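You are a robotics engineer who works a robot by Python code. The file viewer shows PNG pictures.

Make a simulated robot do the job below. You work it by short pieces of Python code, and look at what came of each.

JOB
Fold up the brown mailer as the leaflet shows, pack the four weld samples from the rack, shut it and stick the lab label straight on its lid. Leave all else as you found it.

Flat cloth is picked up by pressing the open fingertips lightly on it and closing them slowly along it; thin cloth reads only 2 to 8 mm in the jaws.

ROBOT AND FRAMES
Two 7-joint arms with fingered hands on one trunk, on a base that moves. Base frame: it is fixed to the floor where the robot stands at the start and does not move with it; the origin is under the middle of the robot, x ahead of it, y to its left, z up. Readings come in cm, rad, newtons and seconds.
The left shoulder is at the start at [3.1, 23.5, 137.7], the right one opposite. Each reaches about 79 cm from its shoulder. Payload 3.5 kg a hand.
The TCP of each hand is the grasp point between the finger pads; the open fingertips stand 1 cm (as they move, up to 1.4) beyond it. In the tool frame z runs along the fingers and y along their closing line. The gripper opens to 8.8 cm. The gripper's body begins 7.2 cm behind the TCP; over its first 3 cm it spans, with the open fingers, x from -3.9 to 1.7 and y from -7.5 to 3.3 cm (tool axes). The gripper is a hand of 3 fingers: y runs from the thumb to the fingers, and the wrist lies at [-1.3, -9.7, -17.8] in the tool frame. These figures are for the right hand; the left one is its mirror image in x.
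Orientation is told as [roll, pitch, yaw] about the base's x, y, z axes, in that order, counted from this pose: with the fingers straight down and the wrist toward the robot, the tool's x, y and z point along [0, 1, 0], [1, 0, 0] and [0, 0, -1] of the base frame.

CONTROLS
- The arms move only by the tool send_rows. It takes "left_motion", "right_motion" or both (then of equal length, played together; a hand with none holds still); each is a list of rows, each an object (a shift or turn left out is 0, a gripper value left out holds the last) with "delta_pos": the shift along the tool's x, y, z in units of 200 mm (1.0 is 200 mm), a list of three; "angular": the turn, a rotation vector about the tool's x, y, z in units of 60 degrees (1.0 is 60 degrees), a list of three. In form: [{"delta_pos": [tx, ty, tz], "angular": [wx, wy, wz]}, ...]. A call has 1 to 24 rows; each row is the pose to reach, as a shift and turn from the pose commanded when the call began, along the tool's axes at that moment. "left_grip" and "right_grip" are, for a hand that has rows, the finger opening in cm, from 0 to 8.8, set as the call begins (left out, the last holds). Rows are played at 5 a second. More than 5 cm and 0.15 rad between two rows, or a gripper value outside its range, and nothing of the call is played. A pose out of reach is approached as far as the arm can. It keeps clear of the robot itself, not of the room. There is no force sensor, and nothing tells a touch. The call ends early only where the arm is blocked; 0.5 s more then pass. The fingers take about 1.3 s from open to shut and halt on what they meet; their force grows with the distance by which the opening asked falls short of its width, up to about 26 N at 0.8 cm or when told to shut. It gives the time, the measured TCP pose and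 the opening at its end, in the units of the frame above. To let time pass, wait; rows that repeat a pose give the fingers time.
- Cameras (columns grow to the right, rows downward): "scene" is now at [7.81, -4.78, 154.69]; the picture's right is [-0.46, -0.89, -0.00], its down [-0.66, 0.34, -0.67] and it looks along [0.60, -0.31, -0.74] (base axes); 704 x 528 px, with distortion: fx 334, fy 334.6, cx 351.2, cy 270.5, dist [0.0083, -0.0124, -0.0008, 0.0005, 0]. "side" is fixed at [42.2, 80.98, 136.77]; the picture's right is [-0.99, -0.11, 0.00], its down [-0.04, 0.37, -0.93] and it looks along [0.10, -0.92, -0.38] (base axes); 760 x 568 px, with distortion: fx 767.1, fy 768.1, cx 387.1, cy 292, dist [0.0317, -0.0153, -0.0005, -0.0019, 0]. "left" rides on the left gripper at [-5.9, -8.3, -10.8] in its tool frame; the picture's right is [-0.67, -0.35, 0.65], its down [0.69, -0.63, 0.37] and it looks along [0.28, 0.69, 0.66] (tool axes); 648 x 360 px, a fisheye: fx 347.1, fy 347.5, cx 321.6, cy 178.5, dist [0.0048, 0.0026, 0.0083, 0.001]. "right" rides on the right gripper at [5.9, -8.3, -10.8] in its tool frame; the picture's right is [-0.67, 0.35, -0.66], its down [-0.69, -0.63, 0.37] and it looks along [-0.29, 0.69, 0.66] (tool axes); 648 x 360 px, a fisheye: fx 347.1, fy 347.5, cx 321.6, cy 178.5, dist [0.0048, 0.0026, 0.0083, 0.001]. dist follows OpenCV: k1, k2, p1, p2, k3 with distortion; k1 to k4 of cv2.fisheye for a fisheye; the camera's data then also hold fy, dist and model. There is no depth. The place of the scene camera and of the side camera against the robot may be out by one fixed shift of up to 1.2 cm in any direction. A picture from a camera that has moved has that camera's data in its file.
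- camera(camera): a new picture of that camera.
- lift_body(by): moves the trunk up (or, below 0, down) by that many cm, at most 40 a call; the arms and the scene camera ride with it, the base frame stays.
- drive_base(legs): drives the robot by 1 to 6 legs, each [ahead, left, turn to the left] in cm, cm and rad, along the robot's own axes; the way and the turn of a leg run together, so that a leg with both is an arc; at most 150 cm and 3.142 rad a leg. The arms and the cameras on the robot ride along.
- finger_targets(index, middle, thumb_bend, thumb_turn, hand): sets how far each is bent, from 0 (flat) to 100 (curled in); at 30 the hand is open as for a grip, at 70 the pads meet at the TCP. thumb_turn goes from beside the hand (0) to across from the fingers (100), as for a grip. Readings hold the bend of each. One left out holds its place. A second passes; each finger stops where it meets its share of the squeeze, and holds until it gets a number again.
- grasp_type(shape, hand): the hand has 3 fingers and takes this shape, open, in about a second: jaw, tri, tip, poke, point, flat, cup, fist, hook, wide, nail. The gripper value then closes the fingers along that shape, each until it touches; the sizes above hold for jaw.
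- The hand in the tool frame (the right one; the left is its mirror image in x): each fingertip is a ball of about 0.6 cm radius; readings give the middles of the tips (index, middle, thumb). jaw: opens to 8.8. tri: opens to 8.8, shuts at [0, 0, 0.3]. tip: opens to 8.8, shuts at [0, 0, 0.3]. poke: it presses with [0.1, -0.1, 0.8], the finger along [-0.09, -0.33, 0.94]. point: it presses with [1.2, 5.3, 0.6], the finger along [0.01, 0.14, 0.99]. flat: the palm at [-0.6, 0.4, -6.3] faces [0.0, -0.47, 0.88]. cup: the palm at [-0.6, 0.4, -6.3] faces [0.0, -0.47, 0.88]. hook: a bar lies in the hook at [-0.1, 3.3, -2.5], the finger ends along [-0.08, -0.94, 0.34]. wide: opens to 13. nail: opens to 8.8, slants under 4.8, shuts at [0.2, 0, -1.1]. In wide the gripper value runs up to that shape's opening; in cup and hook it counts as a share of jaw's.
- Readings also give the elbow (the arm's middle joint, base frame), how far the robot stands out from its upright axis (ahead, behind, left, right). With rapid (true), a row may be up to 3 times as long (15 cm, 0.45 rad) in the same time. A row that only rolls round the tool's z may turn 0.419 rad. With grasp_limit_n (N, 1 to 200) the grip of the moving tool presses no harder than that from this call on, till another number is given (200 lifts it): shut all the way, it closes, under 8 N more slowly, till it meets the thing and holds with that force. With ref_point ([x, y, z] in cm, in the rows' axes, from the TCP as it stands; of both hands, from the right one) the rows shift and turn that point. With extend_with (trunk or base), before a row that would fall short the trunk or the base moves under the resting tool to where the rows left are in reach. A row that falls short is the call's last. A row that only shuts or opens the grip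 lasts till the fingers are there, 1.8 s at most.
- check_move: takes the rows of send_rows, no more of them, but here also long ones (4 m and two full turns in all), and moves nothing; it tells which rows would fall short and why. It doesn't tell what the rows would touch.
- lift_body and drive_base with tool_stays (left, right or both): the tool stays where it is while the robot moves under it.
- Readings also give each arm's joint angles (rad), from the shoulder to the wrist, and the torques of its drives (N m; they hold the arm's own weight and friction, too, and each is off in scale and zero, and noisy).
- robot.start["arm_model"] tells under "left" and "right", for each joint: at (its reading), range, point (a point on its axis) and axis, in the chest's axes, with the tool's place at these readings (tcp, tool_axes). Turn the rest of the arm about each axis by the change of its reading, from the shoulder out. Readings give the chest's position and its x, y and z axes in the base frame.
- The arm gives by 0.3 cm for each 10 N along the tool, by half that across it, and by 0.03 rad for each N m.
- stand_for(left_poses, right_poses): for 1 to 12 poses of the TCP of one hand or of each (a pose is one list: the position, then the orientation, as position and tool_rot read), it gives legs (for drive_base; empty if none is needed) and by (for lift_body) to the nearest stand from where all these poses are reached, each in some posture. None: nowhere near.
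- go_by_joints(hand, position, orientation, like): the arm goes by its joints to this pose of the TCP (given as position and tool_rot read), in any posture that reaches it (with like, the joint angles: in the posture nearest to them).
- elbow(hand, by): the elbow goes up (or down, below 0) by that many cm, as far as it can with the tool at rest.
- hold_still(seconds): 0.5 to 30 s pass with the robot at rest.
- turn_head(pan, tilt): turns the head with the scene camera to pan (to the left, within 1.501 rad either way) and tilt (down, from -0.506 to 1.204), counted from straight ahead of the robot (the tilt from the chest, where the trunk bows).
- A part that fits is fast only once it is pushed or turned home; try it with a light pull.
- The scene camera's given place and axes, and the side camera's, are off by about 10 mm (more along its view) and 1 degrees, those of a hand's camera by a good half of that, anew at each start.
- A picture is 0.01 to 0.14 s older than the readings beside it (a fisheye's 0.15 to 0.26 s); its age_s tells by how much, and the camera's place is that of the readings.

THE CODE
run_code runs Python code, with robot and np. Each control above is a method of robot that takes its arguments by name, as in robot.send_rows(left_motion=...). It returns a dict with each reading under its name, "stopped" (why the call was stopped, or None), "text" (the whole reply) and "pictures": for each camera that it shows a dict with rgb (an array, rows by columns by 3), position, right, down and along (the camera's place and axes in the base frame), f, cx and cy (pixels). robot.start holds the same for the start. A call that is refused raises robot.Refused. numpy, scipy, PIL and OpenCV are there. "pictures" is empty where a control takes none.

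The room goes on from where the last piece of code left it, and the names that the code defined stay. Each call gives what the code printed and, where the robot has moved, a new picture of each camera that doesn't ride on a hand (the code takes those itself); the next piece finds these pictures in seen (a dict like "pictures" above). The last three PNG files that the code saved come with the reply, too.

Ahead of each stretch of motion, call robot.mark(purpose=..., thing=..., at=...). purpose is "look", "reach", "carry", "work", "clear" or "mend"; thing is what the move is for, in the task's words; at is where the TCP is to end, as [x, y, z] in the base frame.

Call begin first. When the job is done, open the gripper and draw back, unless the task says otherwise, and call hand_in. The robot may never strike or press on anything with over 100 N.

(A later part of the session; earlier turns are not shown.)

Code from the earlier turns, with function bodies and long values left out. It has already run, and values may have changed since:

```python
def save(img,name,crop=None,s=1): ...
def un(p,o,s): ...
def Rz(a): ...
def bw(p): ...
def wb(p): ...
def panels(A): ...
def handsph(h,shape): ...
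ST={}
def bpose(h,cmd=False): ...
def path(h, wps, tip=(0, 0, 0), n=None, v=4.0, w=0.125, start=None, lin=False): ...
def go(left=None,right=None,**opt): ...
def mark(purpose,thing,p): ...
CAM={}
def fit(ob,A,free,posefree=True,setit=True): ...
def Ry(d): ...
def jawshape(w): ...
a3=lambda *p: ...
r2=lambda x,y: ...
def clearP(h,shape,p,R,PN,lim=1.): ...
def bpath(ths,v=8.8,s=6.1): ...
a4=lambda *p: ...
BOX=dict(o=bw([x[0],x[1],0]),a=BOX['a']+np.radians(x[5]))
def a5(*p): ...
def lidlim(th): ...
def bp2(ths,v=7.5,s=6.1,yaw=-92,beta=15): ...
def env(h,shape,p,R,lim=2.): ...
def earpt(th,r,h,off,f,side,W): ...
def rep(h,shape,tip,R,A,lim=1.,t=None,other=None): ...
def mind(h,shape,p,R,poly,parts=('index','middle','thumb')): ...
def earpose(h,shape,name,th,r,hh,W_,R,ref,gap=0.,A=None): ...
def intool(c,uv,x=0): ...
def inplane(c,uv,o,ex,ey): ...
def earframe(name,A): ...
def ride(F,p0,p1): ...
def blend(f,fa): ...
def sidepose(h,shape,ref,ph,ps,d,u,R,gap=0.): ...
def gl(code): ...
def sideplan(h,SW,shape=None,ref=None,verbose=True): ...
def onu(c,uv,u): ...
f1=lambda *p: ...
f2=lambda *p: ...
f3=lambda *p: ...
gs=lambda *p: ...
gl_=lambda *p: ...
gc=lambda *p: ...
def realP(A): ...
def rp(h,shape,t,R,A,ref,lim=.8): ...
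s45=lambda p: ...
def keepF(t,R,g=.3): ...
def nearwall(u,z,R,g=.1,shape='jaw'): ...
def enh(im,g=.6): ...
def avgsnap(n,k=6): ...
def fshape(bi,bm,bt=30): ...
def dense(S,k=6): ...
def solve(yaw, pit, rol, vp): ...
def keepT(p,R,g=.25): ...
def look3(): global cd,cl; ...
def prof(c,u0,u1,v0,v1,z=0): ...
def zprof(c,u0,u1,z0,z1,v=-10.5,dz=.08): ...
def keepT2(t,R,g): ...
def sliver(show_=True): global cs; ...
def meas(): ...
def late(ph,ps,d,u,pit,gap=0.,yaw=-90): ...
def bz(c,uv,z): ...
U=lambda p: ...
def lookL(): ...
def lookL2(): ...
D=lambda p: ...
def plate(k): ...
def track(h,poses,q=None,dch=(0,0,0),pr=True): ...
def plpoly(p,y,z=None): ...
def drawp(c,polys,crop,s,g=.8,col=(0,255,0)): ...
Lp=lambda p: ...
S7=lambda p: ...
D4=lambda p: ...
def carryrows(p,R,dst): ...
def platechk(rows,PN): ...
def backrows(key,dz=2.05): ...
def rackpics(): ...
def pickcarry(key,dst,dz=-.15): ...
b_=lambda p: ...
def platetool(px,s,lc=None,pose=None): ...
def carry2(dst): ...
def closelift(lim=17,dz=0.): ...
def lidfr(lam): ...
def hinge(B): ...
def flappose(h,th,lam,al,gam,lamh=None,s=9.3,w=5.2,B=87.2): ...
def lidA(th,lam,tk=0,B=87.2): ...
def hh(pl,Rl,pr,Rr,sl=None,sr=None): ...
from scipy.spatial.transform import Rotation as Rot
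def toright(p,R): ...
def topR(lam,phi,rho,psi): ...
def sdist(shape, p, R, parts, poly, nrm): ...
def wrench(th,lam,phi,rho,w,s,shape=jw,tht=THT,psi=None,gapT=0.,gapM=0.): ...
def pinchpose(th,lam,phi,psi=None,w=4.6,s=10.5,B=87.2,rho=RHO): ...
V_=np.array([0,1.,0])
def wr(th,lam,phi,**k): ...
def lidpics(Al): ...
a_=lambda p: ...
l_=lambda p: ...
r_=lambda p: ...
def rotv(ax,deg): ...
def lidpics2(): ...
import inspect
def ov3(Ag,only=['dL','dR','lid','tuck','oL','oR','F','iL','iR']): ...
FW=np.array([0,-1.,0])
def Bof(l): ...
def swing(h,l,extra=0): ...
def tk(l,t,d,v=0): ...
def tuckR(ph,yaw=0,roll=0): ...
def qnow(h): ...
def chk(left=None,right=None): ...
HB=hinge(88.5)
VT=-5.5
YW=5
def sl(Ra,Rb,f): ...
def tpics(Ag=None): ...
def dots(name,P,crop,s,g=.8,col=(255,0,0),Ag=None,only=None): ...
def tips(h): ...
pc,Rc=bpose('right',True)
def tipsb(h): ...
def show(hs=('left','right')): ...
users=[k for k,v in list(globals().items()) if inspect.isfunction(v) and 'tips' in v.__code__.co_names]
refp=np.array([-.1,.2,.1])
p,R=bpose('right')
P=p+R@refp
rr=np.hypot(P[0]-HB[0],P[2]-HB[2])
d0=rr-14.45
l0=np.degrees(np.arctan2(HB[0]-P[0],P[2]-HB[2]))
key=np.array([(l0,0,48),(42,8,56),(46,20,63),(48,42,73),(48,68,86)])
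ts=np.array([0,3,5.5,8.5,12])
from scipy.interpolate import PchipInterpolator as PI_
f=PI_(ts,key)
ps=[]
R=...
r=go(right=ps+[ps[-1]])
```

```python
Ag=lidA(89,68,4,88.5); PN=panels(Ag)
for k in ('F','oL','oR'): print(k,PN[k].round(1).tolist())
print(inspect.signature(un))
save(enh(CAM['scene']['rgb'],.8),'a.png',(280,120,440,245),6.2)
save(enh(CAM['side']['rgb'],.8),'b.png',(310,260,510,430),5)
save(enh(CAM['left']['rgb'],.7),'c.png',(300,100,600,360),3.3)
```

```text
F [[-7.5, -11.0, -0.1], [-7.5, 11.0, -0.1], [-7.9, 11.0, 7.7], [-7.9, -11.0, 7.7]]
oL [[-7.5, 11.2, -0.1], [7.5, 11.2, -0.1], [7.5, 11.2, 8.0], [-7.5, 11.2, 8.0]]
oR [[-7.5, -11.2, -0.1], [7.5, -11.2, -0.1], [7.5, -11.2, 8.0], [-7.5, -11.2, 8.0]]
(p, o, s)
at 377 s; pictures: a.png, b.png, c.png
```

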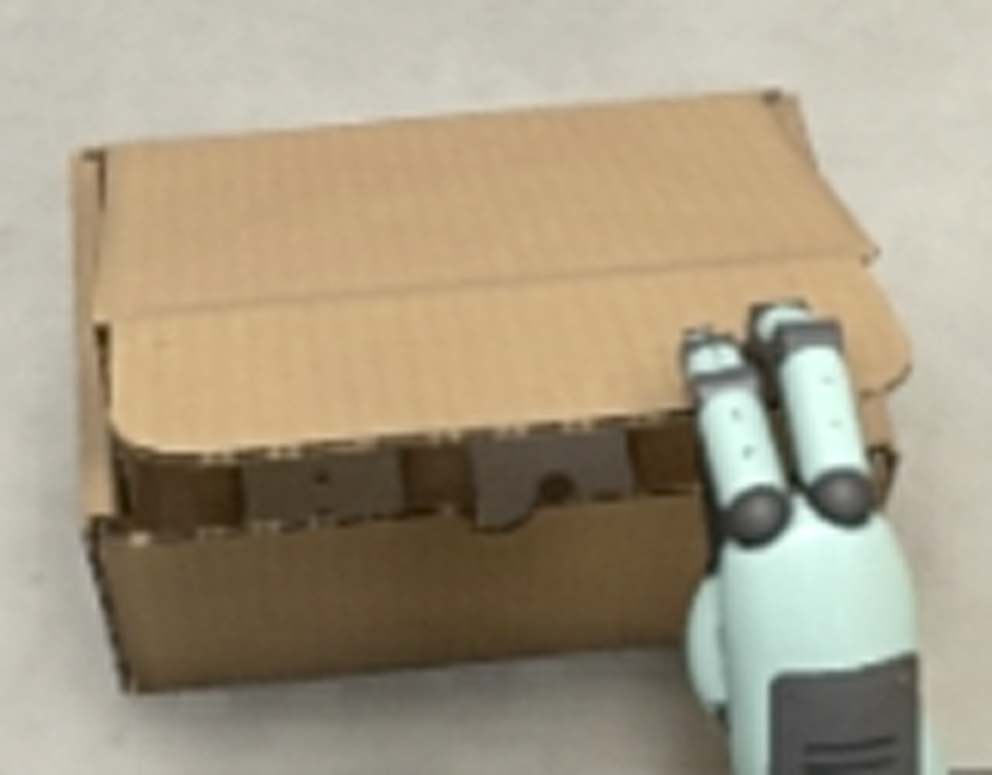

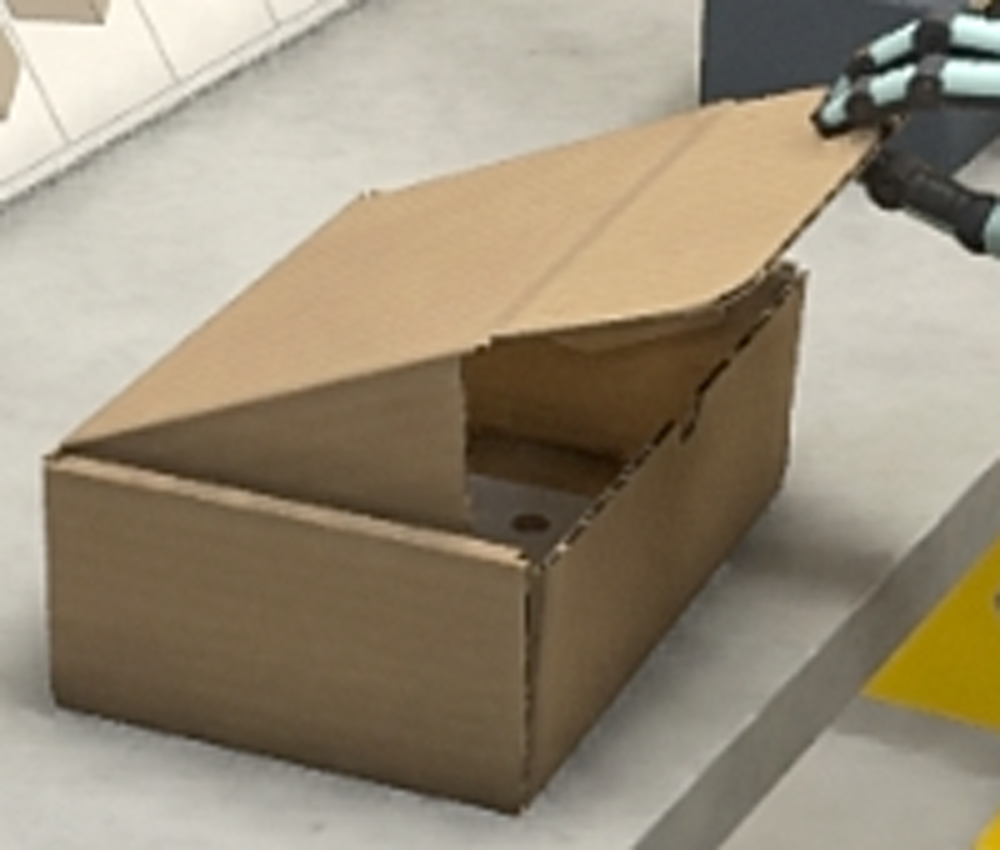

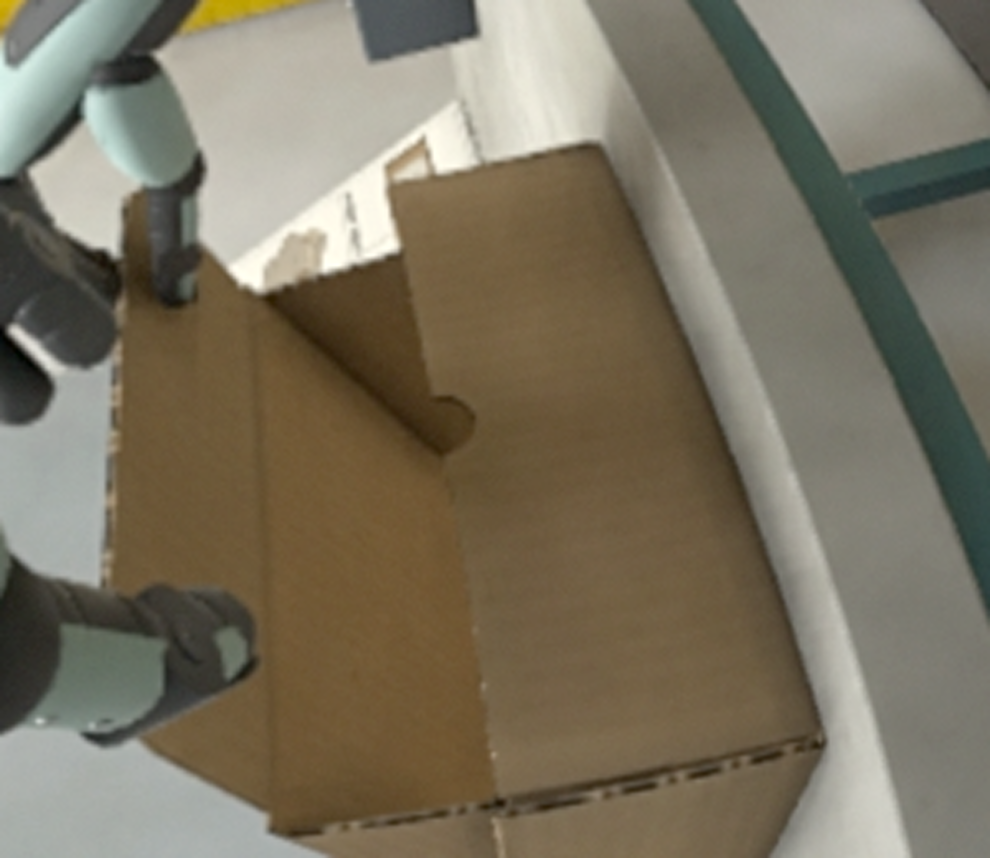

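```python
S,Sd,Lc,Rc_=CAM['scene'],CAM['side'],CAM['left'],CAM['right']
a=lambda p:un(p,(280,120),6.2); b=lambda p:un(p,(310,260),5); c=lambda p:un(p,(300,100),3.3)
ob=[(S,'oL',2,a((72,152))),(S,'oL',3,a((83,518))),(S,'oR',2,a((795,93))),(S,'F',1,a((130,692))),(S,'F',3,a((893,455))),(S,'lid',3,a((878,254))),(S,'lid',2,a((95,322))),(S,'lid',0,a((762,97))),(S,'lid',1,a((108,150))),
 (Sd,'oL',1,b((56,704))),(Sd,'oL',0,b((516,812))),(Sd,'oL',2,b((47,457))),(Sd,'oL',3,b((522,558))),(Sd,'F',3,b((803,272))),(Sd,'F',0,b((783,488))),(Sd,'lid',2,b((490,340))),(Sd,'lid',3,b((728,101))),(Sd,'lid',1,b((62,445))),
 (Lc,'F',1,c((822,738))),(Lc,'F',2,c((500,802))),(Lc,'F',0,c((603,146))),(Lc,'lid',2,c((270,830)))]
BOX_old=dict(BOX)
Af=fit(ob,Ag,['B','lid','F']); print(BOX)
lam=Af['lid']-(90-Af['B']); print('lam',lam)
HB=hinge(Af['B']); p,R=bpose('right'); P=p+R@refp; C=HB+14.45*lidfr(lam)[0]; print(P,'d',np.hypot(*(P-C)[[0,2]]),'phi',np.degrees(np.arctan2(C[0]-P[0],P[2]-C[2])))
Af['tuck']=6; tpics(Af); show()
```

```text
shift [2.31 0.43 0.  ] turn 3.71 {'B': 90.3, 'lid': 65.5, 'F': 86.8} res [1.3 2.2 0.8 1.8 2.8 1.  0.2 0.7 0.7 0.7 1.5 0.2 1.1 0.3 0.7 1.8 1.9 1.  0.5 1.4 3.2 3.3]
{'o': array([ 51.6 , -25.78,  80.32]), 'a': np.float64(-0.31184750548551865)}
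lam 65.8
[-11.11  -5.19  15.  ] d 5.5539398827102895 phi 76.15854999482134
left wide tcp [-22.95  10.98  12.02] err [-0.1   0.07 -0.01] 0.000 w 4.05 bend [52.0, 52.0, 51.0, 100.0]
   tips [[-23.2, 8.46, 12.45], [-22.65, 8.83, 13.71], [-22.4, 13.34, 10.89]] tool [[-0.48, 2.5, 0.35], [0.94, 2.57, 0.29], [-0.04, -2.66, 0.2]]
   q [-0.147, 0.557, -0.524, 2.423, 0.597, -0.403, -1.075] elbow [-56.4  45.9   9.5]
right jaw tcp [-11.23  -5.09  14.81] err [-0.18  0.05  0.14] 0.003 w 0.12 bend [69.0, 68.0, 70.0, 100.0]
   tips [[-10.94, -4.52, 15.57], [-10.73, -6.0, 15.6], [-10.98, -5.08, 14.47]] tool [[0.57, 0.77, 0.25], [-0.91, 0.83, 0.42], [0.0, -0.32, 0.27]]
   q [0.272, 0.375, -0.785, 1.803, -1.642, -1.047, 2.313] elbow [-50.4 -26.5   7.7]
at 377 s; pictures: a.png, b.png, c.png
```

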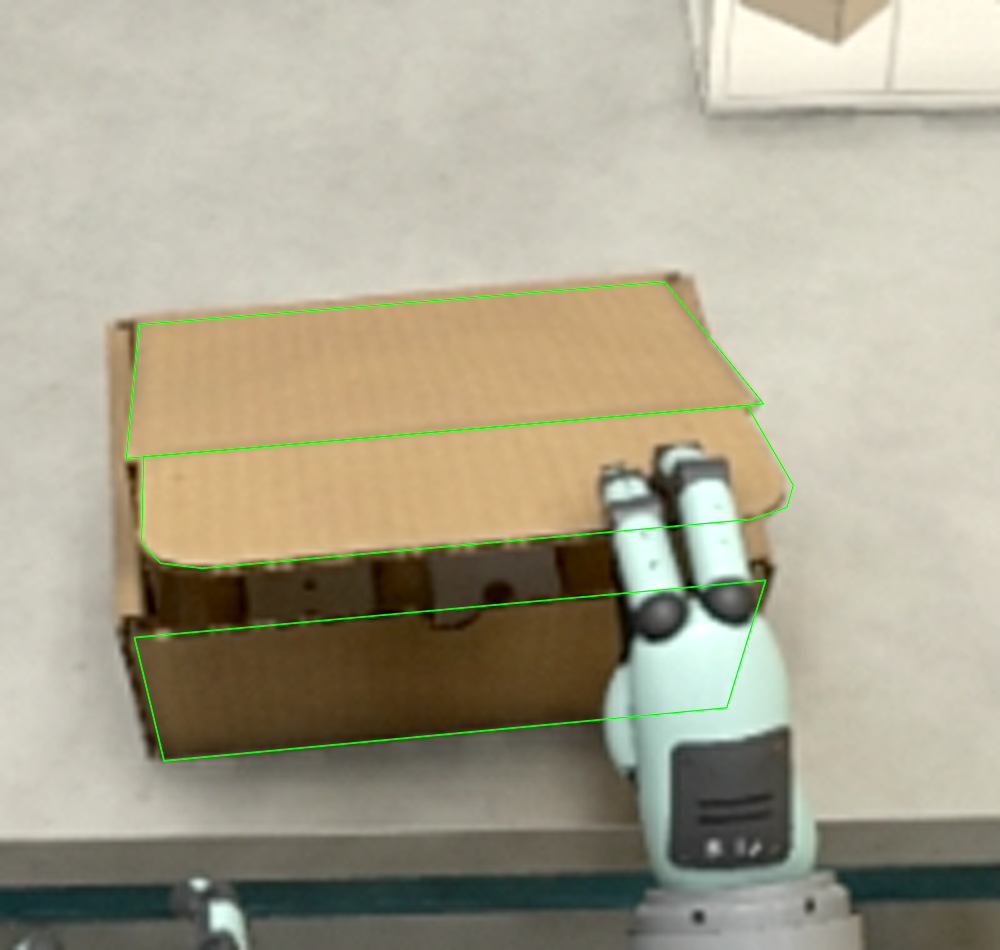

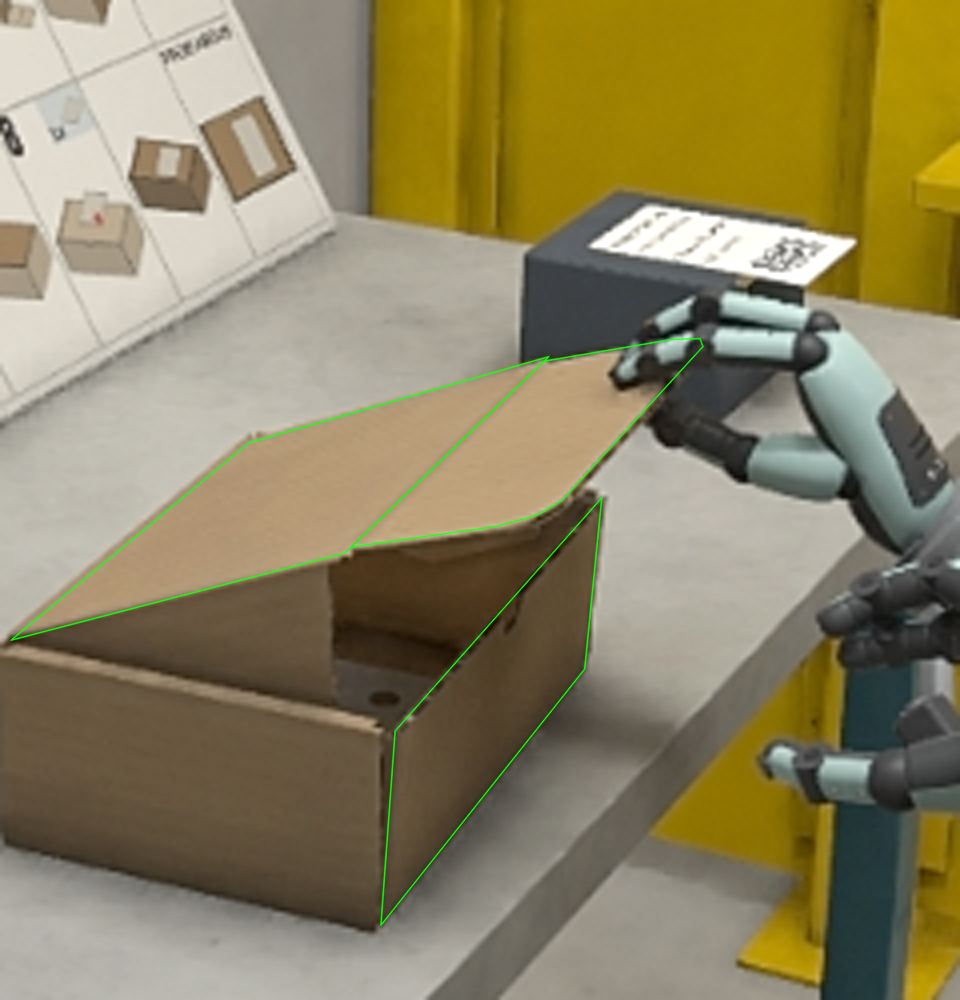

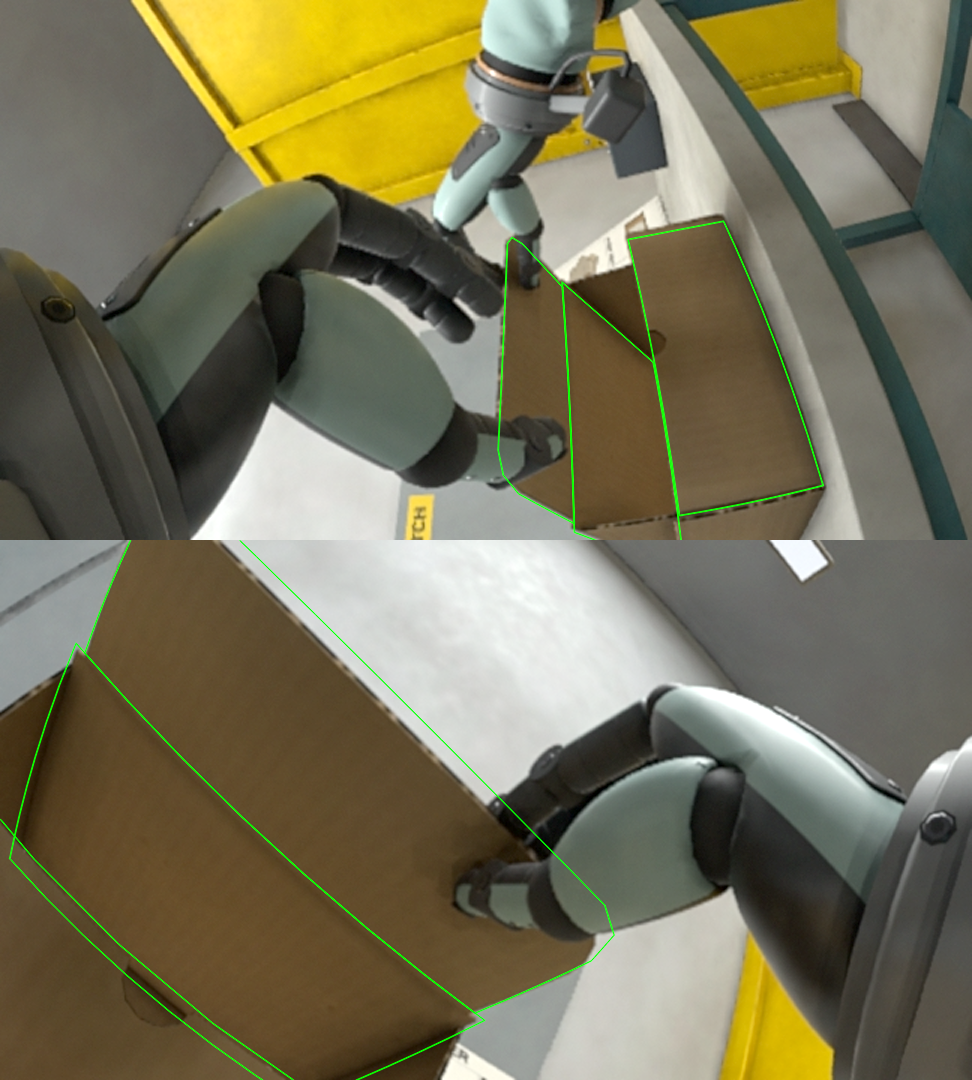

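```python
HS=handsph('left',jawshape(8.8))
for k in ('index','middle','thumb'): print(k,HS[k][-9::2].round(2).tolist())
HB=hinge(89.5)
def lidpt(l,s,w,v): L,n=lidfr(l); return HB+s*L+w*n+v*V_
def supR(down=12,yaw=0,roll=0):
    R=np.column_stack([[0,0,-1.],[1,0,0],[0,-1,0]])
    return rotv([0,0,1],yaw)@rotv([1,0,0],down)@rotv([0,-1,0],roll)@R
print(supR().round(2))
tipL=np.array([-.5,4.9,.1])
LS=39
for down,yaw,roll in ((12,0,0),(12,10,0),(12,10,10),(15,15,-10),(10,20,0)):
    R=supR(down,yaw,roll); p=lidpt(LS,10.1,7.5,9.0)-R@tipL
    print(down,yaw,roll,p.round(1),'wrist',(p+R@[1.3,-9.7,-17.8]).round(1))
    for l,t in ((35,3),(LS,60),(LS,90),(LS,108)): print('   ',l,t,clearP('left',jawshape(8.8),p,R,realP(lidA(88,l,t,89.5)),1.))
    track('left',path('left',[(p+[0,4,0],R,4),(p,R,2)])[-6::5],q=qnow('left'))
```

```text
index [[-0.68, 4.26, -1.86, 0.67], [-0.62, 4.49, -1.29, 0.66], [-0.6, 4.6, -1.0, 0.65], [-0.55, 4.76, -0.4, 0.62], [-0.5, 4.93, 0.2, 0.6]]
middle [[1.01, 5.56, -1.84, 0.67], [0.97, 5.59, -1.21, 0.66], [0.95, 5.6, -0.9, 0.65], [0.91, 5.28, -0.3, 0.62], [0.87, 4.97, 0.3, 0.6]]
thumb [[-0.12, -4.31, -2.1, 0.72], [-0.1, -4.4, -1.8, 0.7], [-0.07, -4.6, -1.16, 0.67], [-0.03, -4.8, -0.52, 0.63], [-0.0, -5.0, 0.12, 0.6]]
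[[ 0.    1.    0.  ]
 [ 0.21  0.   -0.98]
 [-0.98  0.   -0.21]]
12 0 0 [-9.5  9.2 10.4] wrist [-19.2  26.9  12.8]
    35 3 ['index-dL 0.7', 'middle-dL 0.7']
    39 60 ['index-dL -0.0', 'middle-dL 0.1']
    39 90 ['index-dL -0.0', 'middle-dL 0.1']
    39 108 ['index-dL -0.0', 'middle-dL 0.1']
[-9.8 13.2 10.4] [ 0.18  0.32 -0.1   1.9   1.44 -0.84  0.47] e 0.02 margin 0.62 elb [-46.  39.   7.]
[-9.5  9.2 10.4] [ 0.22  0.22 -0.14  1.84  1.36 -0.86  0.82] e 0.01 margin 0.62 elb [-46.  36.   7.]
12 10 0 [-9.5  8.3 10.4] wrist [-22.1  24.1  12.8]
    35 3 ['index-dL 0.9', 'middle-dL 0.9']
    39 60 ['index-dL 0.2', 'middle-dL 0.3']
    39 90 ['index-dL 0.2', 'middle-dL 0.3']
    39 108 ['index-dL 0.2', 'middle-dL 0.3']
[-9.8 12.3 10.4] [ 0.11  0.09 -0.03  1.97  1.19 -0.85  0.49] e 0.02 margin 0.49 elb [-50.  33.   6.]
[-9.5  8.3 10.4] [ 0.13 -0.08 -0.03  1.92  1.07 -0.93  0.83] e 0.01 margin 0.32 elb [-50.  28.   6.]
12 10 10 [-9.3  8.5  9.6] wrist [-21.7  24.7  10.4]
    35 3 ['index-dL 0.9', 'middle-dL 0.6']
    39 60 ['index-dL 0.2', 'middle-dL 0.0']
    39 90 ['index-dL 0.2', 'middle-dL 0.0']
    39 108 ['index-dL 0.2', 'middle-dL 0.0']
[-9.7 12.5  9.7] [ 0.12  0.3  -0.18  1.89  1.38 -0.55  0.18] e 0.00 margin 0.62 elb [-48.  39.   7.]
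[-9.3  8.5  9.6] [ 0.14  0.13 -0.17  1.85  1.23 -0.61  0.57] e 0.00 margin 0.54 elb [-48.  34.   6.]
15 15 -10 [-9.4  7.7 11.3] wrist [-23.2  21.7  16.2]
    35 3 ['index-dL 0.9']
    39 60 ['index-dL 0.2', 'middle-dL 0.6']
    39 90 ['index-dL 0.2', 'middle-dL 0.6']
    39 108 ['index-dL 0.2', 'middle-dL 0.6']
[-9.6 11.7 11.3] [ 0.12 -0.28  0.13  2.07  0.92 -1.18  0.69] e 0.00 margin 0.12 elb [-51.  23.   7.]
[-9.4  7.7 11.3] [ 0.13 -0.38  0.08  2.02  0.79 -1.21  1.04] e 0.00 margin 0.02 elb [-51.  19.   8.]
10 20 0 [-9.3  7.5 10.4] wrist [-24.5  20.9  12.2]
    35 3 []
    39 60 ['index-dL 0.4', 'middle-dL 0.5']
    39 90 ['index-dL 0.4', 'middle-dL 0.5']
    39 108 ['index-dL 0.4', 'middle-dL 0.5']
[-9.6 11.5 10.4] [ 0.04 -0.15  0.01  1.99  1.04 -0.79  0.4 ] e 0.00 margin 0.25 elb [-52.  26.   6.]
[-9.3  7.5 10.4] [ 0.04 -0.37  0.04  1.95  0.9  -0.87  0.69] e 0.00 margin 0.03 elb [-53.  20.   7.]
at 377 s; pictures: none, as the robot has not moved
```

```python
RS=supR(12,0,0); pS=lidpt(LS,10.1,7.5,9.0)-RS@tipL
pL,RL=bpose('left',True)
N=14
psL=path('left',[(np.array([-16.,15.5,11.8]),sl(RL,RS,.55),4),(pS+[-.3,3.8,.3],RS,2.5)],n=N)
p,R=bpose('right'); P=p+R@refp; r0=np.hypot(*(P-HB)[[0,2]]); a0=np.degrees(np.arctan2(HB[0]-P[0],P[2]-HB[2])); print(r0,a0)
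pc,Rc=bpose('right',True); off=(pc+Rc@refp)-P
psR=[]; ss=lambda x:3*x*x-2*x**3
for i in range(1,N+1):
    f=ss(min(1,i/12)); an=a0+(35.3-a0)*f; Rr=rotv(FW,-41*f)@Rc
    psR.append((HB+(r0+.08*f)*lidfr(an)[0]+P[1]*V_+off*(1-f)-Rr@refp,Rr))
    l=65.8+(35-65.8)*f
    print(i,psL[i-1][0].round(1),clearP('left',jawshape(8.8),*psL[i-1],realP(lidA(88,l,10-9*f,89.5)),2.))
print(chk(left=psL,right=psR))
```

```text
20.040652697279317 68.78439429001206
1 [-22.  12.  12.] []
2 [-21.1  12.9  12. ] []
3 [-20.3  13.7  12. ] []
4 [-19.4  14.4  12. ] []
5 [-18.5  14.9  11.9] []
6 [-17.6  15.3  11.9] []
7 [-16.7  15.5  11.8] []
8 [-15.7  15.5  11.8] []
9 [-14.8  15.4  11.7] []
10 [-13.8  15.2  11.5] []
11 [-12.8  14.9  11.4] []
12 [-11.8  14.4  11.2] []
13 [-10.8  13.8  10.9] []
14 [-9.8 13.  10.7] ['index-dL 1.9']
every row is in reach
at 377 s; pictures: scene, side
```

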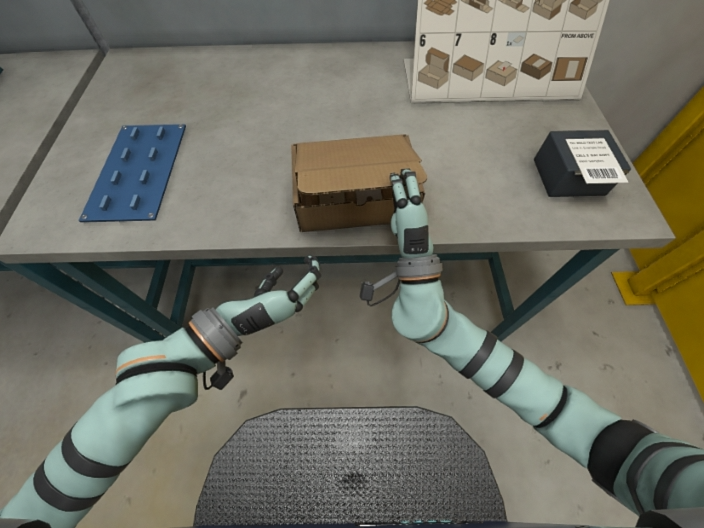

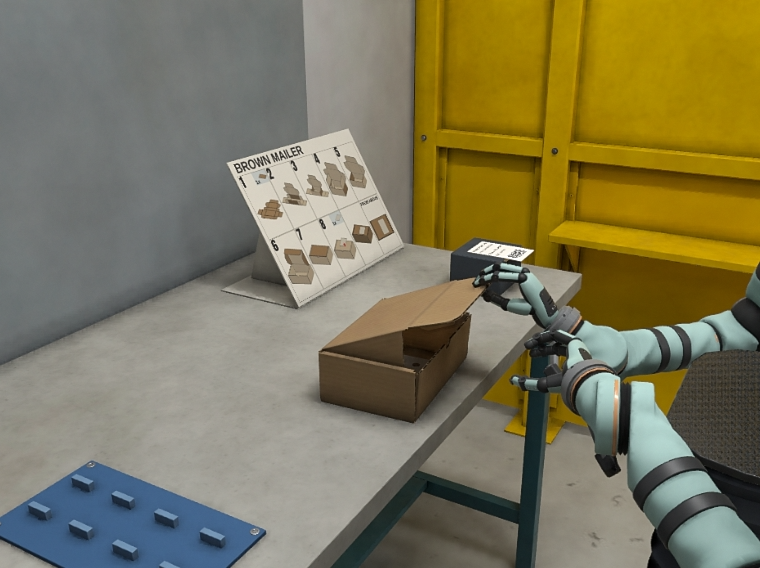

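```python
mark('mend','mailer lid: raise it again and bring a finger to prop it for the tuck fold',psR[-1][0])
r=go(left=psL,right=psR,left_grip=8.8); print(r['stopped']); show(); tpics(lidA(88,35,1,89))
```

```text
Traceback (most recent call last):
  File "code274", line 2, in <module>
    r=go(left=psL,right=psR,left_grip=8.8); print(r['stopped']); show(); tpics(lidA(88,35,1,89))
Refused: row 1 steps farther than a row can; nothing moved
at 377 s; pictures: scene, side
```

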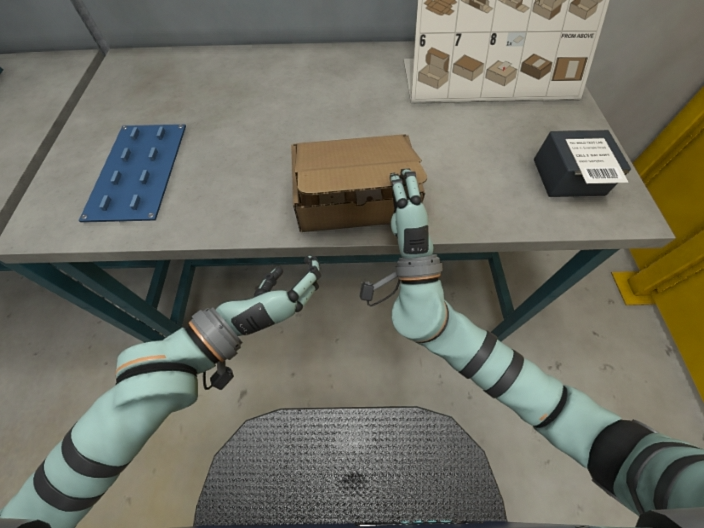

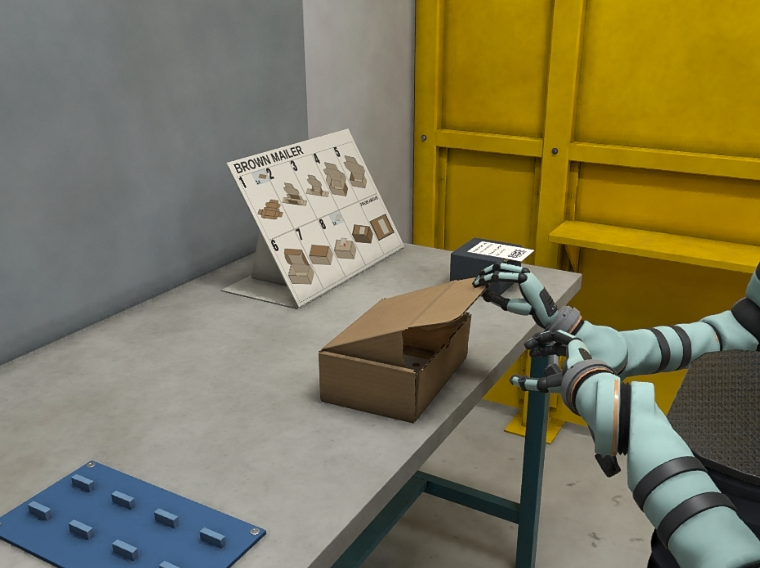

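```python
def steps(h,ps):
    q=[bpose(h,True)]+list(ps)
    return [(round(float(np.linalg.norm(b[0]-a[0])),1),round(float(np.linalg.norm(Rot.from_matrix(b[1]@a[1].T).as_rotvec())),3)) for a,b in zip(q,q[1:])]
print(steps('left',psL)); print(steps('right',psR)); print(RL.round(2),RS.round(2),np.linalg.det(RS))
```

```text
[(1.4, 0.176), (1.3, 0.176), (1.2, 0.176), (1.1, 0.176), (1.0, 0.176), (1.0, 0.176), (0.9, 0.176), (0.9, 0.176), (1.0, 0.176), (1.0, 0.176), (1.0, 0.176), (1.1, 0.176), (1.2, 0.176), (1.3, 0.176)]
[(0.2, 0.014), (0.6, 0.039), (1.0, 0.059), (1.2, 0.074), (1.4, 0.084), (1.5, 0.089), (1.5, 0.089), (1.4, 0.084), (1.2, 0.074), (1.0, 0.059), (0.6, 0.039), (0.2, 0.014), (0.0, 0.0), (0.0, 0.0)]
[[ 0.43 -0.14  0.89]
 [ 0.29 -0.91 -0.29]
 [ 0.86  0.38 -0.35]] [[ 0.    1.    0.  ]
 [ 0.21  0.   -0.98]
 [-0.98  0.   -0.21]] 0.9999999999999998
at 377 s; pictures: none, as the robot has not moved
```

```python
def tabclear(h,shape,p,R):
    # distance of the hand's spheres to the table slab (edge in the old box frame at u=-10)
    o=(99,None)
    for k,S_ in handsph(h,shape).items():
        X=p+S_[:,:3]@R.T; W=np.array([bw(x) for x in X]); U=(W-BOX_old['o'])@Rz(BOX_old['a'])
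        du=np.maximum(-10.3-U[:,0],0); dz=np.maximum(U[:,2]+.2,0); d=(np.hypot(du,dz)-S_[:,3]).min()
        if d<o[0]: o=(round(float(d),1),k)
    return o
N=18
psL=path('left',[(np.array([-16.,15.5,12.5]),sl(RL,RS,.55),4),(pS+[-.3,3.8,.3],RS,2.5)],n=N)
psR=[]
for i in range(1,N+1):
    f=ss(min(1,i/15)); an=a0+(35.3-a0)*f; Rr=rotv(FW,-41*f)@Rc
    psR.append((HB+(r0+.08*f)*lidfr(an)[0]+P[1]*V_+off*(1-f)-Rr@refp,Rr))
    l=65.8+(35-65.8)*f
    print(i,clearP('left',jawshape(8.8),*psL[i-1],realP(lidA(88,l,10-9*f,89.5)),2.),tabclear('left',jawshape(8.8),*psL[i-1]),end='; ')
print(max(s[1] for s in steps('left',psL))); c_=chk(left=psL,right=psR); print(c_)
_=track('left',psL[1::2],q=qnow('left'))
if c_.startswith('every'):
    mark('mend','mailer lid: raise it again and bring a finger to prop it for the tuck fold',psR[-1][0])
    r=go(left=psL,right=psR,left_grip=8.8); print(r['stopped']); show(); tpics(lidA(88,35,1,89))
```

```text
1 [] (13.6, 'thumb'); 2 [] (13.1, 'thumb'); 3 [] (12.8, 'thumb'); 4 [] (12.5, 'thumb'); 5 [] (12.2, 'thumb'); 6 [] (11.9, 'thumb'); 7 [] (11.7, 'thumb'); 8 [] (11.6, 'thumb'); 9 [] (11.5, 'thumb'); 10 [] (11.4, 'thumb'); 11 [] (11.3, 'thumb'); 12 [] (11.2, 'thumb'); 13 [] (11.1, 'thumb'); 14 [] (11.0, 'thumb'); 15 [] (10.9, 'thumb'); 16 [] (10.8, 'thumb'); 17 [] (10.3, 'middle'); 18 ['index-dL 1.9'] (9.3, 'flange'); 0.137
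every row is in reach
[-21.5  12.5  12.3] [-0.13  0.55 -0.43  2.41  0.77 -0.46 -0.88] e 0.00 margin 0.10 elb [-56.  46.  10.]
[-20.2  13.8  12.4] [-0.11  0.55 -0.34  2.39  0.93 -0.52 -0.68] e 0.00 margin 0.13 elb [-55.  46.  10.]
[-18.8  14.8  12.5] [-0.08  0.53 -0.26  2.34  1.07 -0.58 -0.47] e 0.00 margin 0.17 elb [-54.  46.   9.]
[-17.4  15.3  12.5] [-0.04  0.51 -0.2   2.29  1.19 -0.65 -0.25] e 0.00 margin 0.23 elb [-53.  45.   9.]
[-15.9  15.5  12.5] [ 0.01  0.49 -0.16  2.22  1.28 -0.71 -0.03] e 0.00 margin 0.29 elb [-51.  45.   9.]
[-14.5  15.3  12.3] [ 0.05  0.46 -0.13  2.14  1.34 -0.75  0.19] e 0.00 margin 0.37 elb [-50.  44.   8.]
[-12.9  14.9  11.9] [ 0.1   0.43 -0.12  2.06  1.4  -0.78  0.4 ] e 0.00 margin 0.46 elb [-49.  43.   8.]
[-11.4  14.1  11.4] [ 0.14  0.4  -0.13  1.96  1.44 -0.8   0.6 ] e 0.00 margin 0.55 elb [-47.  42.   8.]
[-9.8 13.  10.7] [ 0.19  0.36 -0.14  1.87  1.48 -0.81  0.8 ] e 0.00 margin 0.64 elb [-46.  40.   8.]
None
left wide tcp [-9.8  12.94 10.76] err [ 0.01 -0.07  0.05] 0.007 w 8.08 bend [31.0, 31.0, 36.0, 97.0]
   tips [[-5.03, 12.55, 11.2], [-4.94, 12.77, 9.74], [-14.79, 12.83, 10.7]] tool [[-0.49, 4.77, 0.29], [0.99, 4.86, 0.37], [0.02, -4.99, 0.12]]
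   q [0.185, 0.414, -0.171, 1.883, 1.494, -0.749, 0.796] elbow [-45.9  41.6   8.5]
right jaw tcp [-4.24 -5.02 24.2 ] err [0.03 0.07 0.1 ] 0.006 w 0.13 bend [70.0, 69.0, 70.0, 100.0]
   tips [[-3.49, -4.53, 24.51], [-3.51, -6.02, 24.47], [-4.39, -5.0, 23.77]] tool [[0.49, 0.75, 0.32], [-1.0, 0.72, 0.3], [0.02, -0.41, 0.2]]
   q [0.634, 0.229, -0.44, 2.114, 0.103, -1.44, 1.04] elbow [-39.  -22.3  11.5]
at 383 s; pictures: scene, side, a.png, b.png, c.png
```

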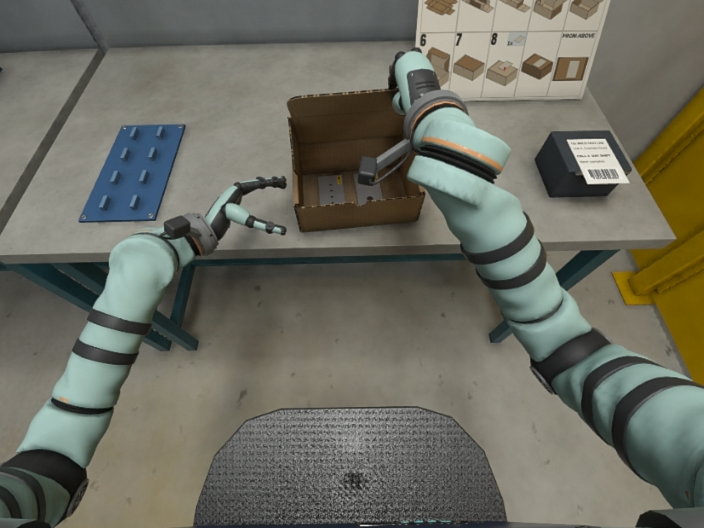

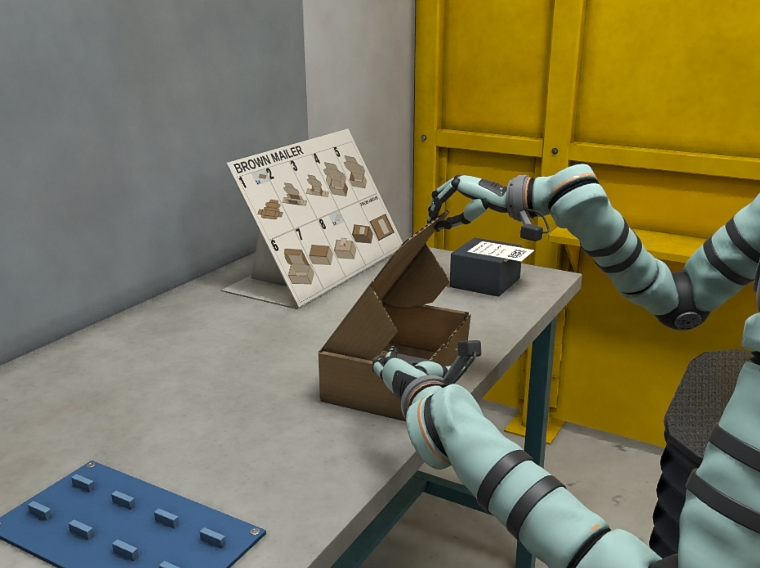

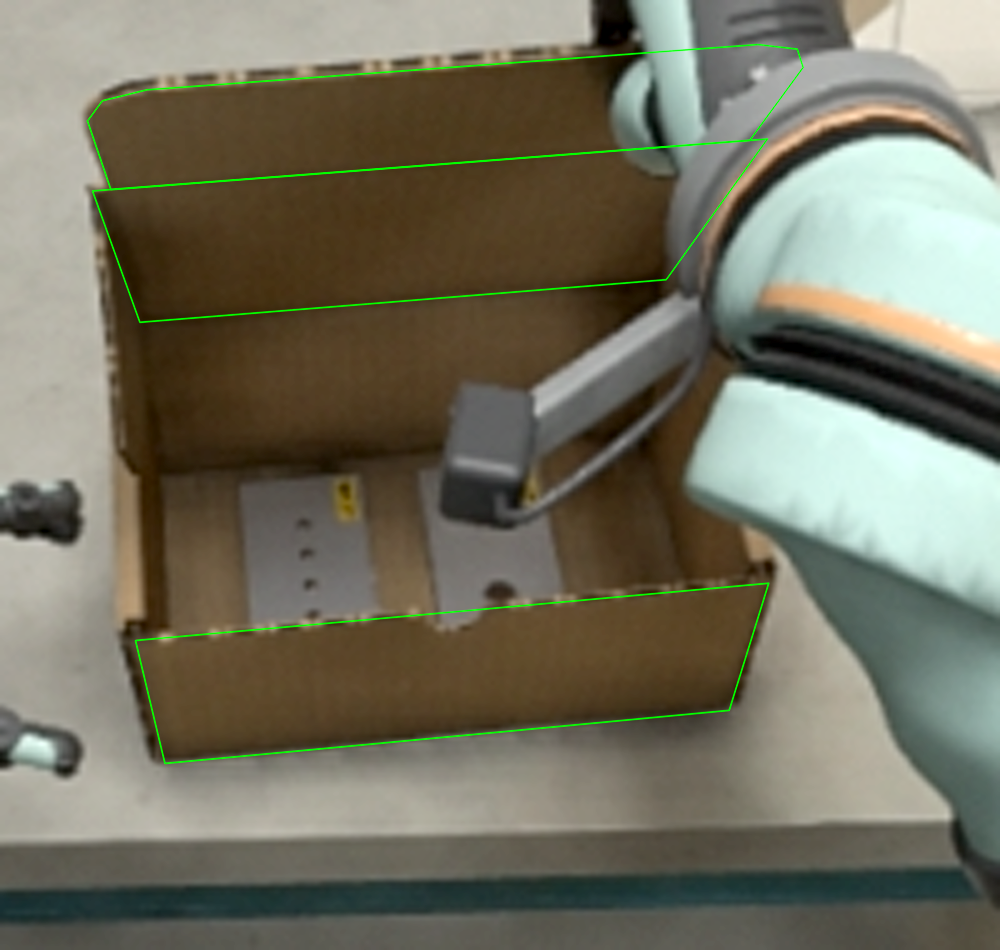

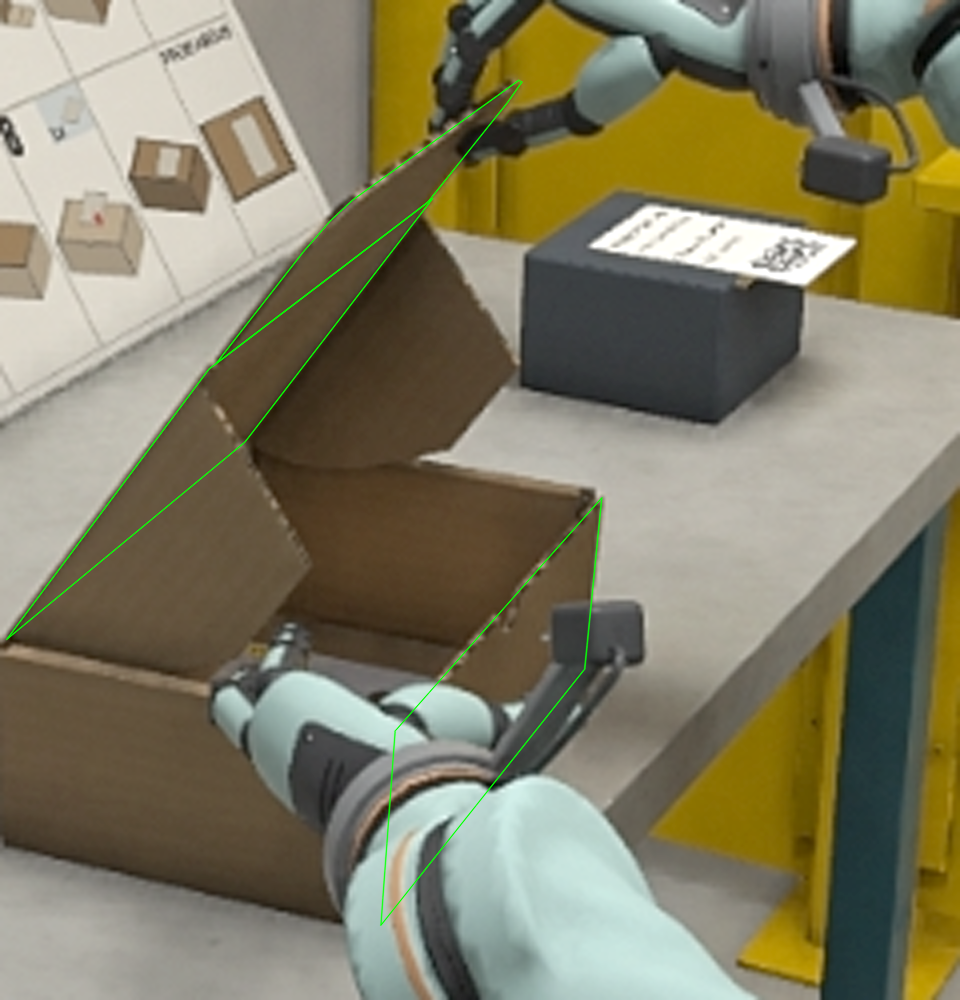

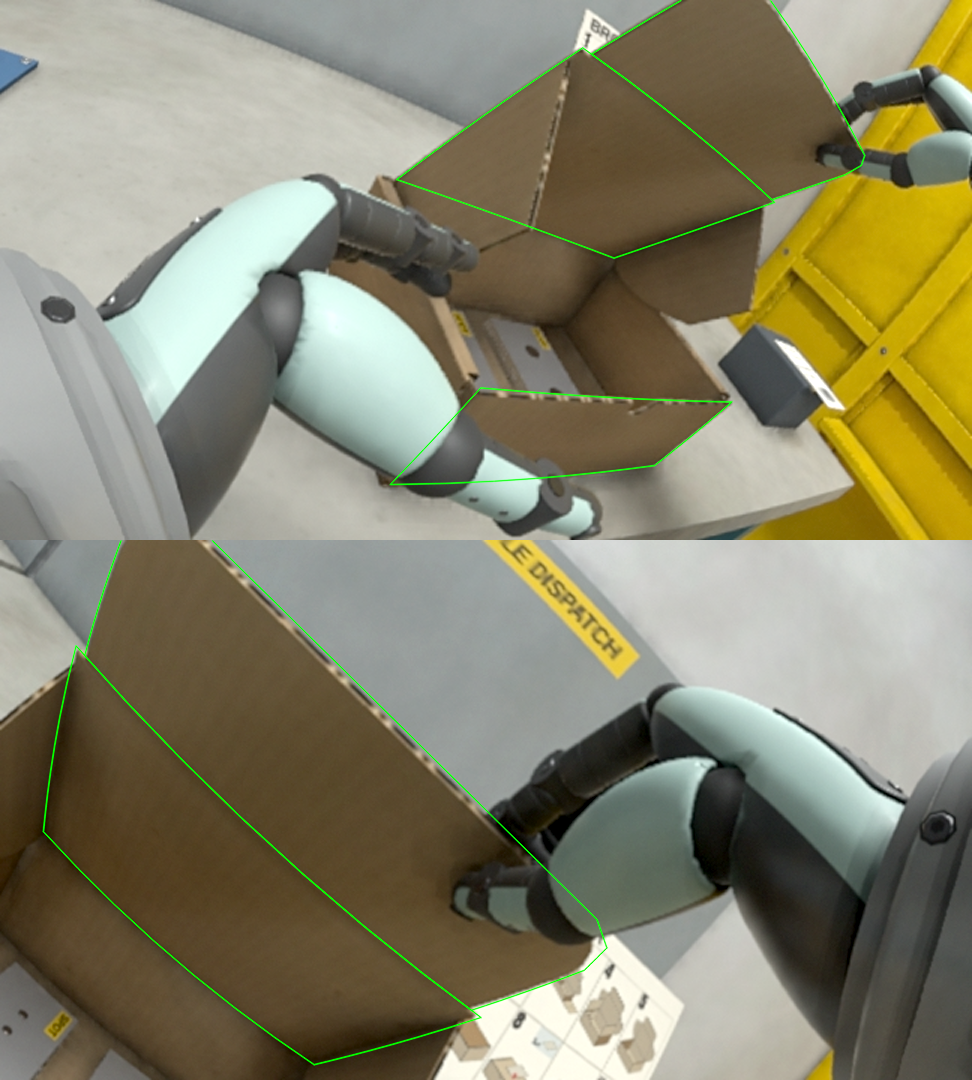

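```python
HS=handsph('right',jawshape(7.5)); print([HS[k][-1].round(2) for k in ('index','middle','thumb')])
fR=(HS['index'][-1,:3]+HS['middle'][-1,:3])/2-[0,0,.2]; print(fR)
def push(l,t,d,v,ph,yaw=2,gap=0):
    R=tuckR(ph,yaw); return tk(l,t,d,v)-(.7+gap)*lidfr(l+t)[1]-R@fR,R
pS2=pS+RS@[0,.1,0]
def handdist(hp):
    # least distance between the two hands: hp={'left':(shape,p,R),'right':(...)}
    o=(99,); A_={h:{k:np.c_[p+S_[:,:3]@R.T,S_[:,3]] for k,S_ in handsph(h,s).items()} for h,(s,p,R) in hp.items()}
    for k,X in A_['left'].items():
        for m,Y in A_['right'].items():
            d=(np.linalg.norm(X[:,None,:3]-Y[None,:,:3],axis=2)-X[:,None,3]-Y[None,:,3]).min()
            if d<o[0]: o=(round(float(d),1),k,m)
    return o
VP=-1.5; seq=[(39,0,6.2,45),(39,25,6,47),(39,50,5.75,50),(39,75,5.5,52),(39,103,5.2,52),(52,103,5.1,51),(60,103,5,50),(66,103,4.9,49)]
pp=[push(l,t,d,VP,ph) for l,t,d,ph in seq]
for (l,t,d,ph),(p,R) in zip(seq,pp):
    print(l,t,p.round(1),clearP('right',jawshape(7.5),p,R,realP(lidA(88,l,t,89.5)),1.2),tabclear('right',jawshape(7.5),p,R),handdist({'left':(jawshape(8.8),pS2,RS),'right':(jawshape(7.5),p,R)}))
print(chk(right=pp)); _=track('right',pp,q=qnow('right'))
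```

```text
[array([0.5 , 4.29, 0.21, 0.6 ]), array([-0.87,  4.32,  0.3 ,  0.6 ]), array([ 0.  , -4.36,  0.15,  0.6 ])]
[-0.18  4.31  0.06]
39 0 [-8.  -1.3 21.2] ['index-tuck -0.4', 'middle-tuck 0.0'] (17.6, 'thumb') (11.3, 'cam', 'cam')
39 25 [-9.6 -1.3 19.1] ['index-tuck -0.1', 'middle-tuck -0.1'] (15.4, 'thumb') (10.7, 'thumb', 'thumb')
39 50 [-10.1  -1.3  16.5] ['index-tuck -0.1', 'middle-tuck -0.2'] (12.7, 'thumb') (9.7, 'thumb', 'thumb')
39 75 [-9.5 -1.3 14. ] ['index-tuck -0.1', 'middle-tuck -0.2'] (10.1, 'thumb') (8.8, 'thumb', 'cam')
39 103 [-8.  -1.3 12. ] ['index-tuck -0.1', 'middle-tuck -0.3'] (8.0, 'thumb') (7.0, 'thumb', 'cam')
52 103 [-9.4 -1.3  9. ] ['index-tuck -0.1', 'middle-tuck -0.3'] (5.1, 'thumb') (8.1, 'thumb', 'cam')
60 103 [-9.9 -1.3  7.1] ['index-tuck -0.1', 'middle-tuck -0.3'] (3.3, 'thumb') (8.4, 'thumb', 'palm')
66 103 [-10.1  -1.3   5.7] ['index-F 0.7', 'index-tuck -0.1', 'middle-F 0.7', 'middle-tuck -0.2'] (2.0, 'thumb') (8.2, 'thumb', 'palm')
every row is in reach
[-8.  -1.3 21.2] [ 0.53  0.17 -0.58  2.16 -0.06 -1.43  1.1 ] e 0.01 margin 0.35 elb [-42. -21.   9.]
[-9.6 -1.3 19.1] [ 0.45  0.21 -0.64  2.18 -0.19 -1.35  1.15] e 0.00 margin 0.33 elb [-44. -22.   8.]
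[-10.1  -1.3  16.5] [ 0.39  0.26 -0.7   2.14 -0.36 -1.22  1.24] e 0.01 margin 0.37 elb [-46. -23.   8.]
[-9.5 -1.3 14. ] [ 0.36  0.28 -0.73  2.06 -0.51 -1.12  1.34] e 0.00 margin 0.45 elb [-47. -24.   8.]
[-8.  -1.3 12. ] [ 0.38  0.28 -0.73  1.96 -0.57 -1.05  1.4 ] e 0.00 margin 0.55 elb [-47. -24.   8.]
[-9.4 -1.3  9. ] [ 0.32  0.29 -0.76  1.94 -0.66 -1.02  1.47] e 0.00 margin 0.58 elb [-49. -24.   7.]
[-9.9 -1.3  7.1] [ 0.3   0.29 -0.78  1.91 -0.7  -1.    1.5 ] e 0.00 margin 0.61 elb [-49. -24.   7.]
[-10.1  -1.3   5.7] [ 0.28  0.29 -0.78  1.88 -0.72 -0.99  1.53] e 0.00 margin 0.63 elb [-50. -24.   7.]
at 385 s; pictures: scene, side
```

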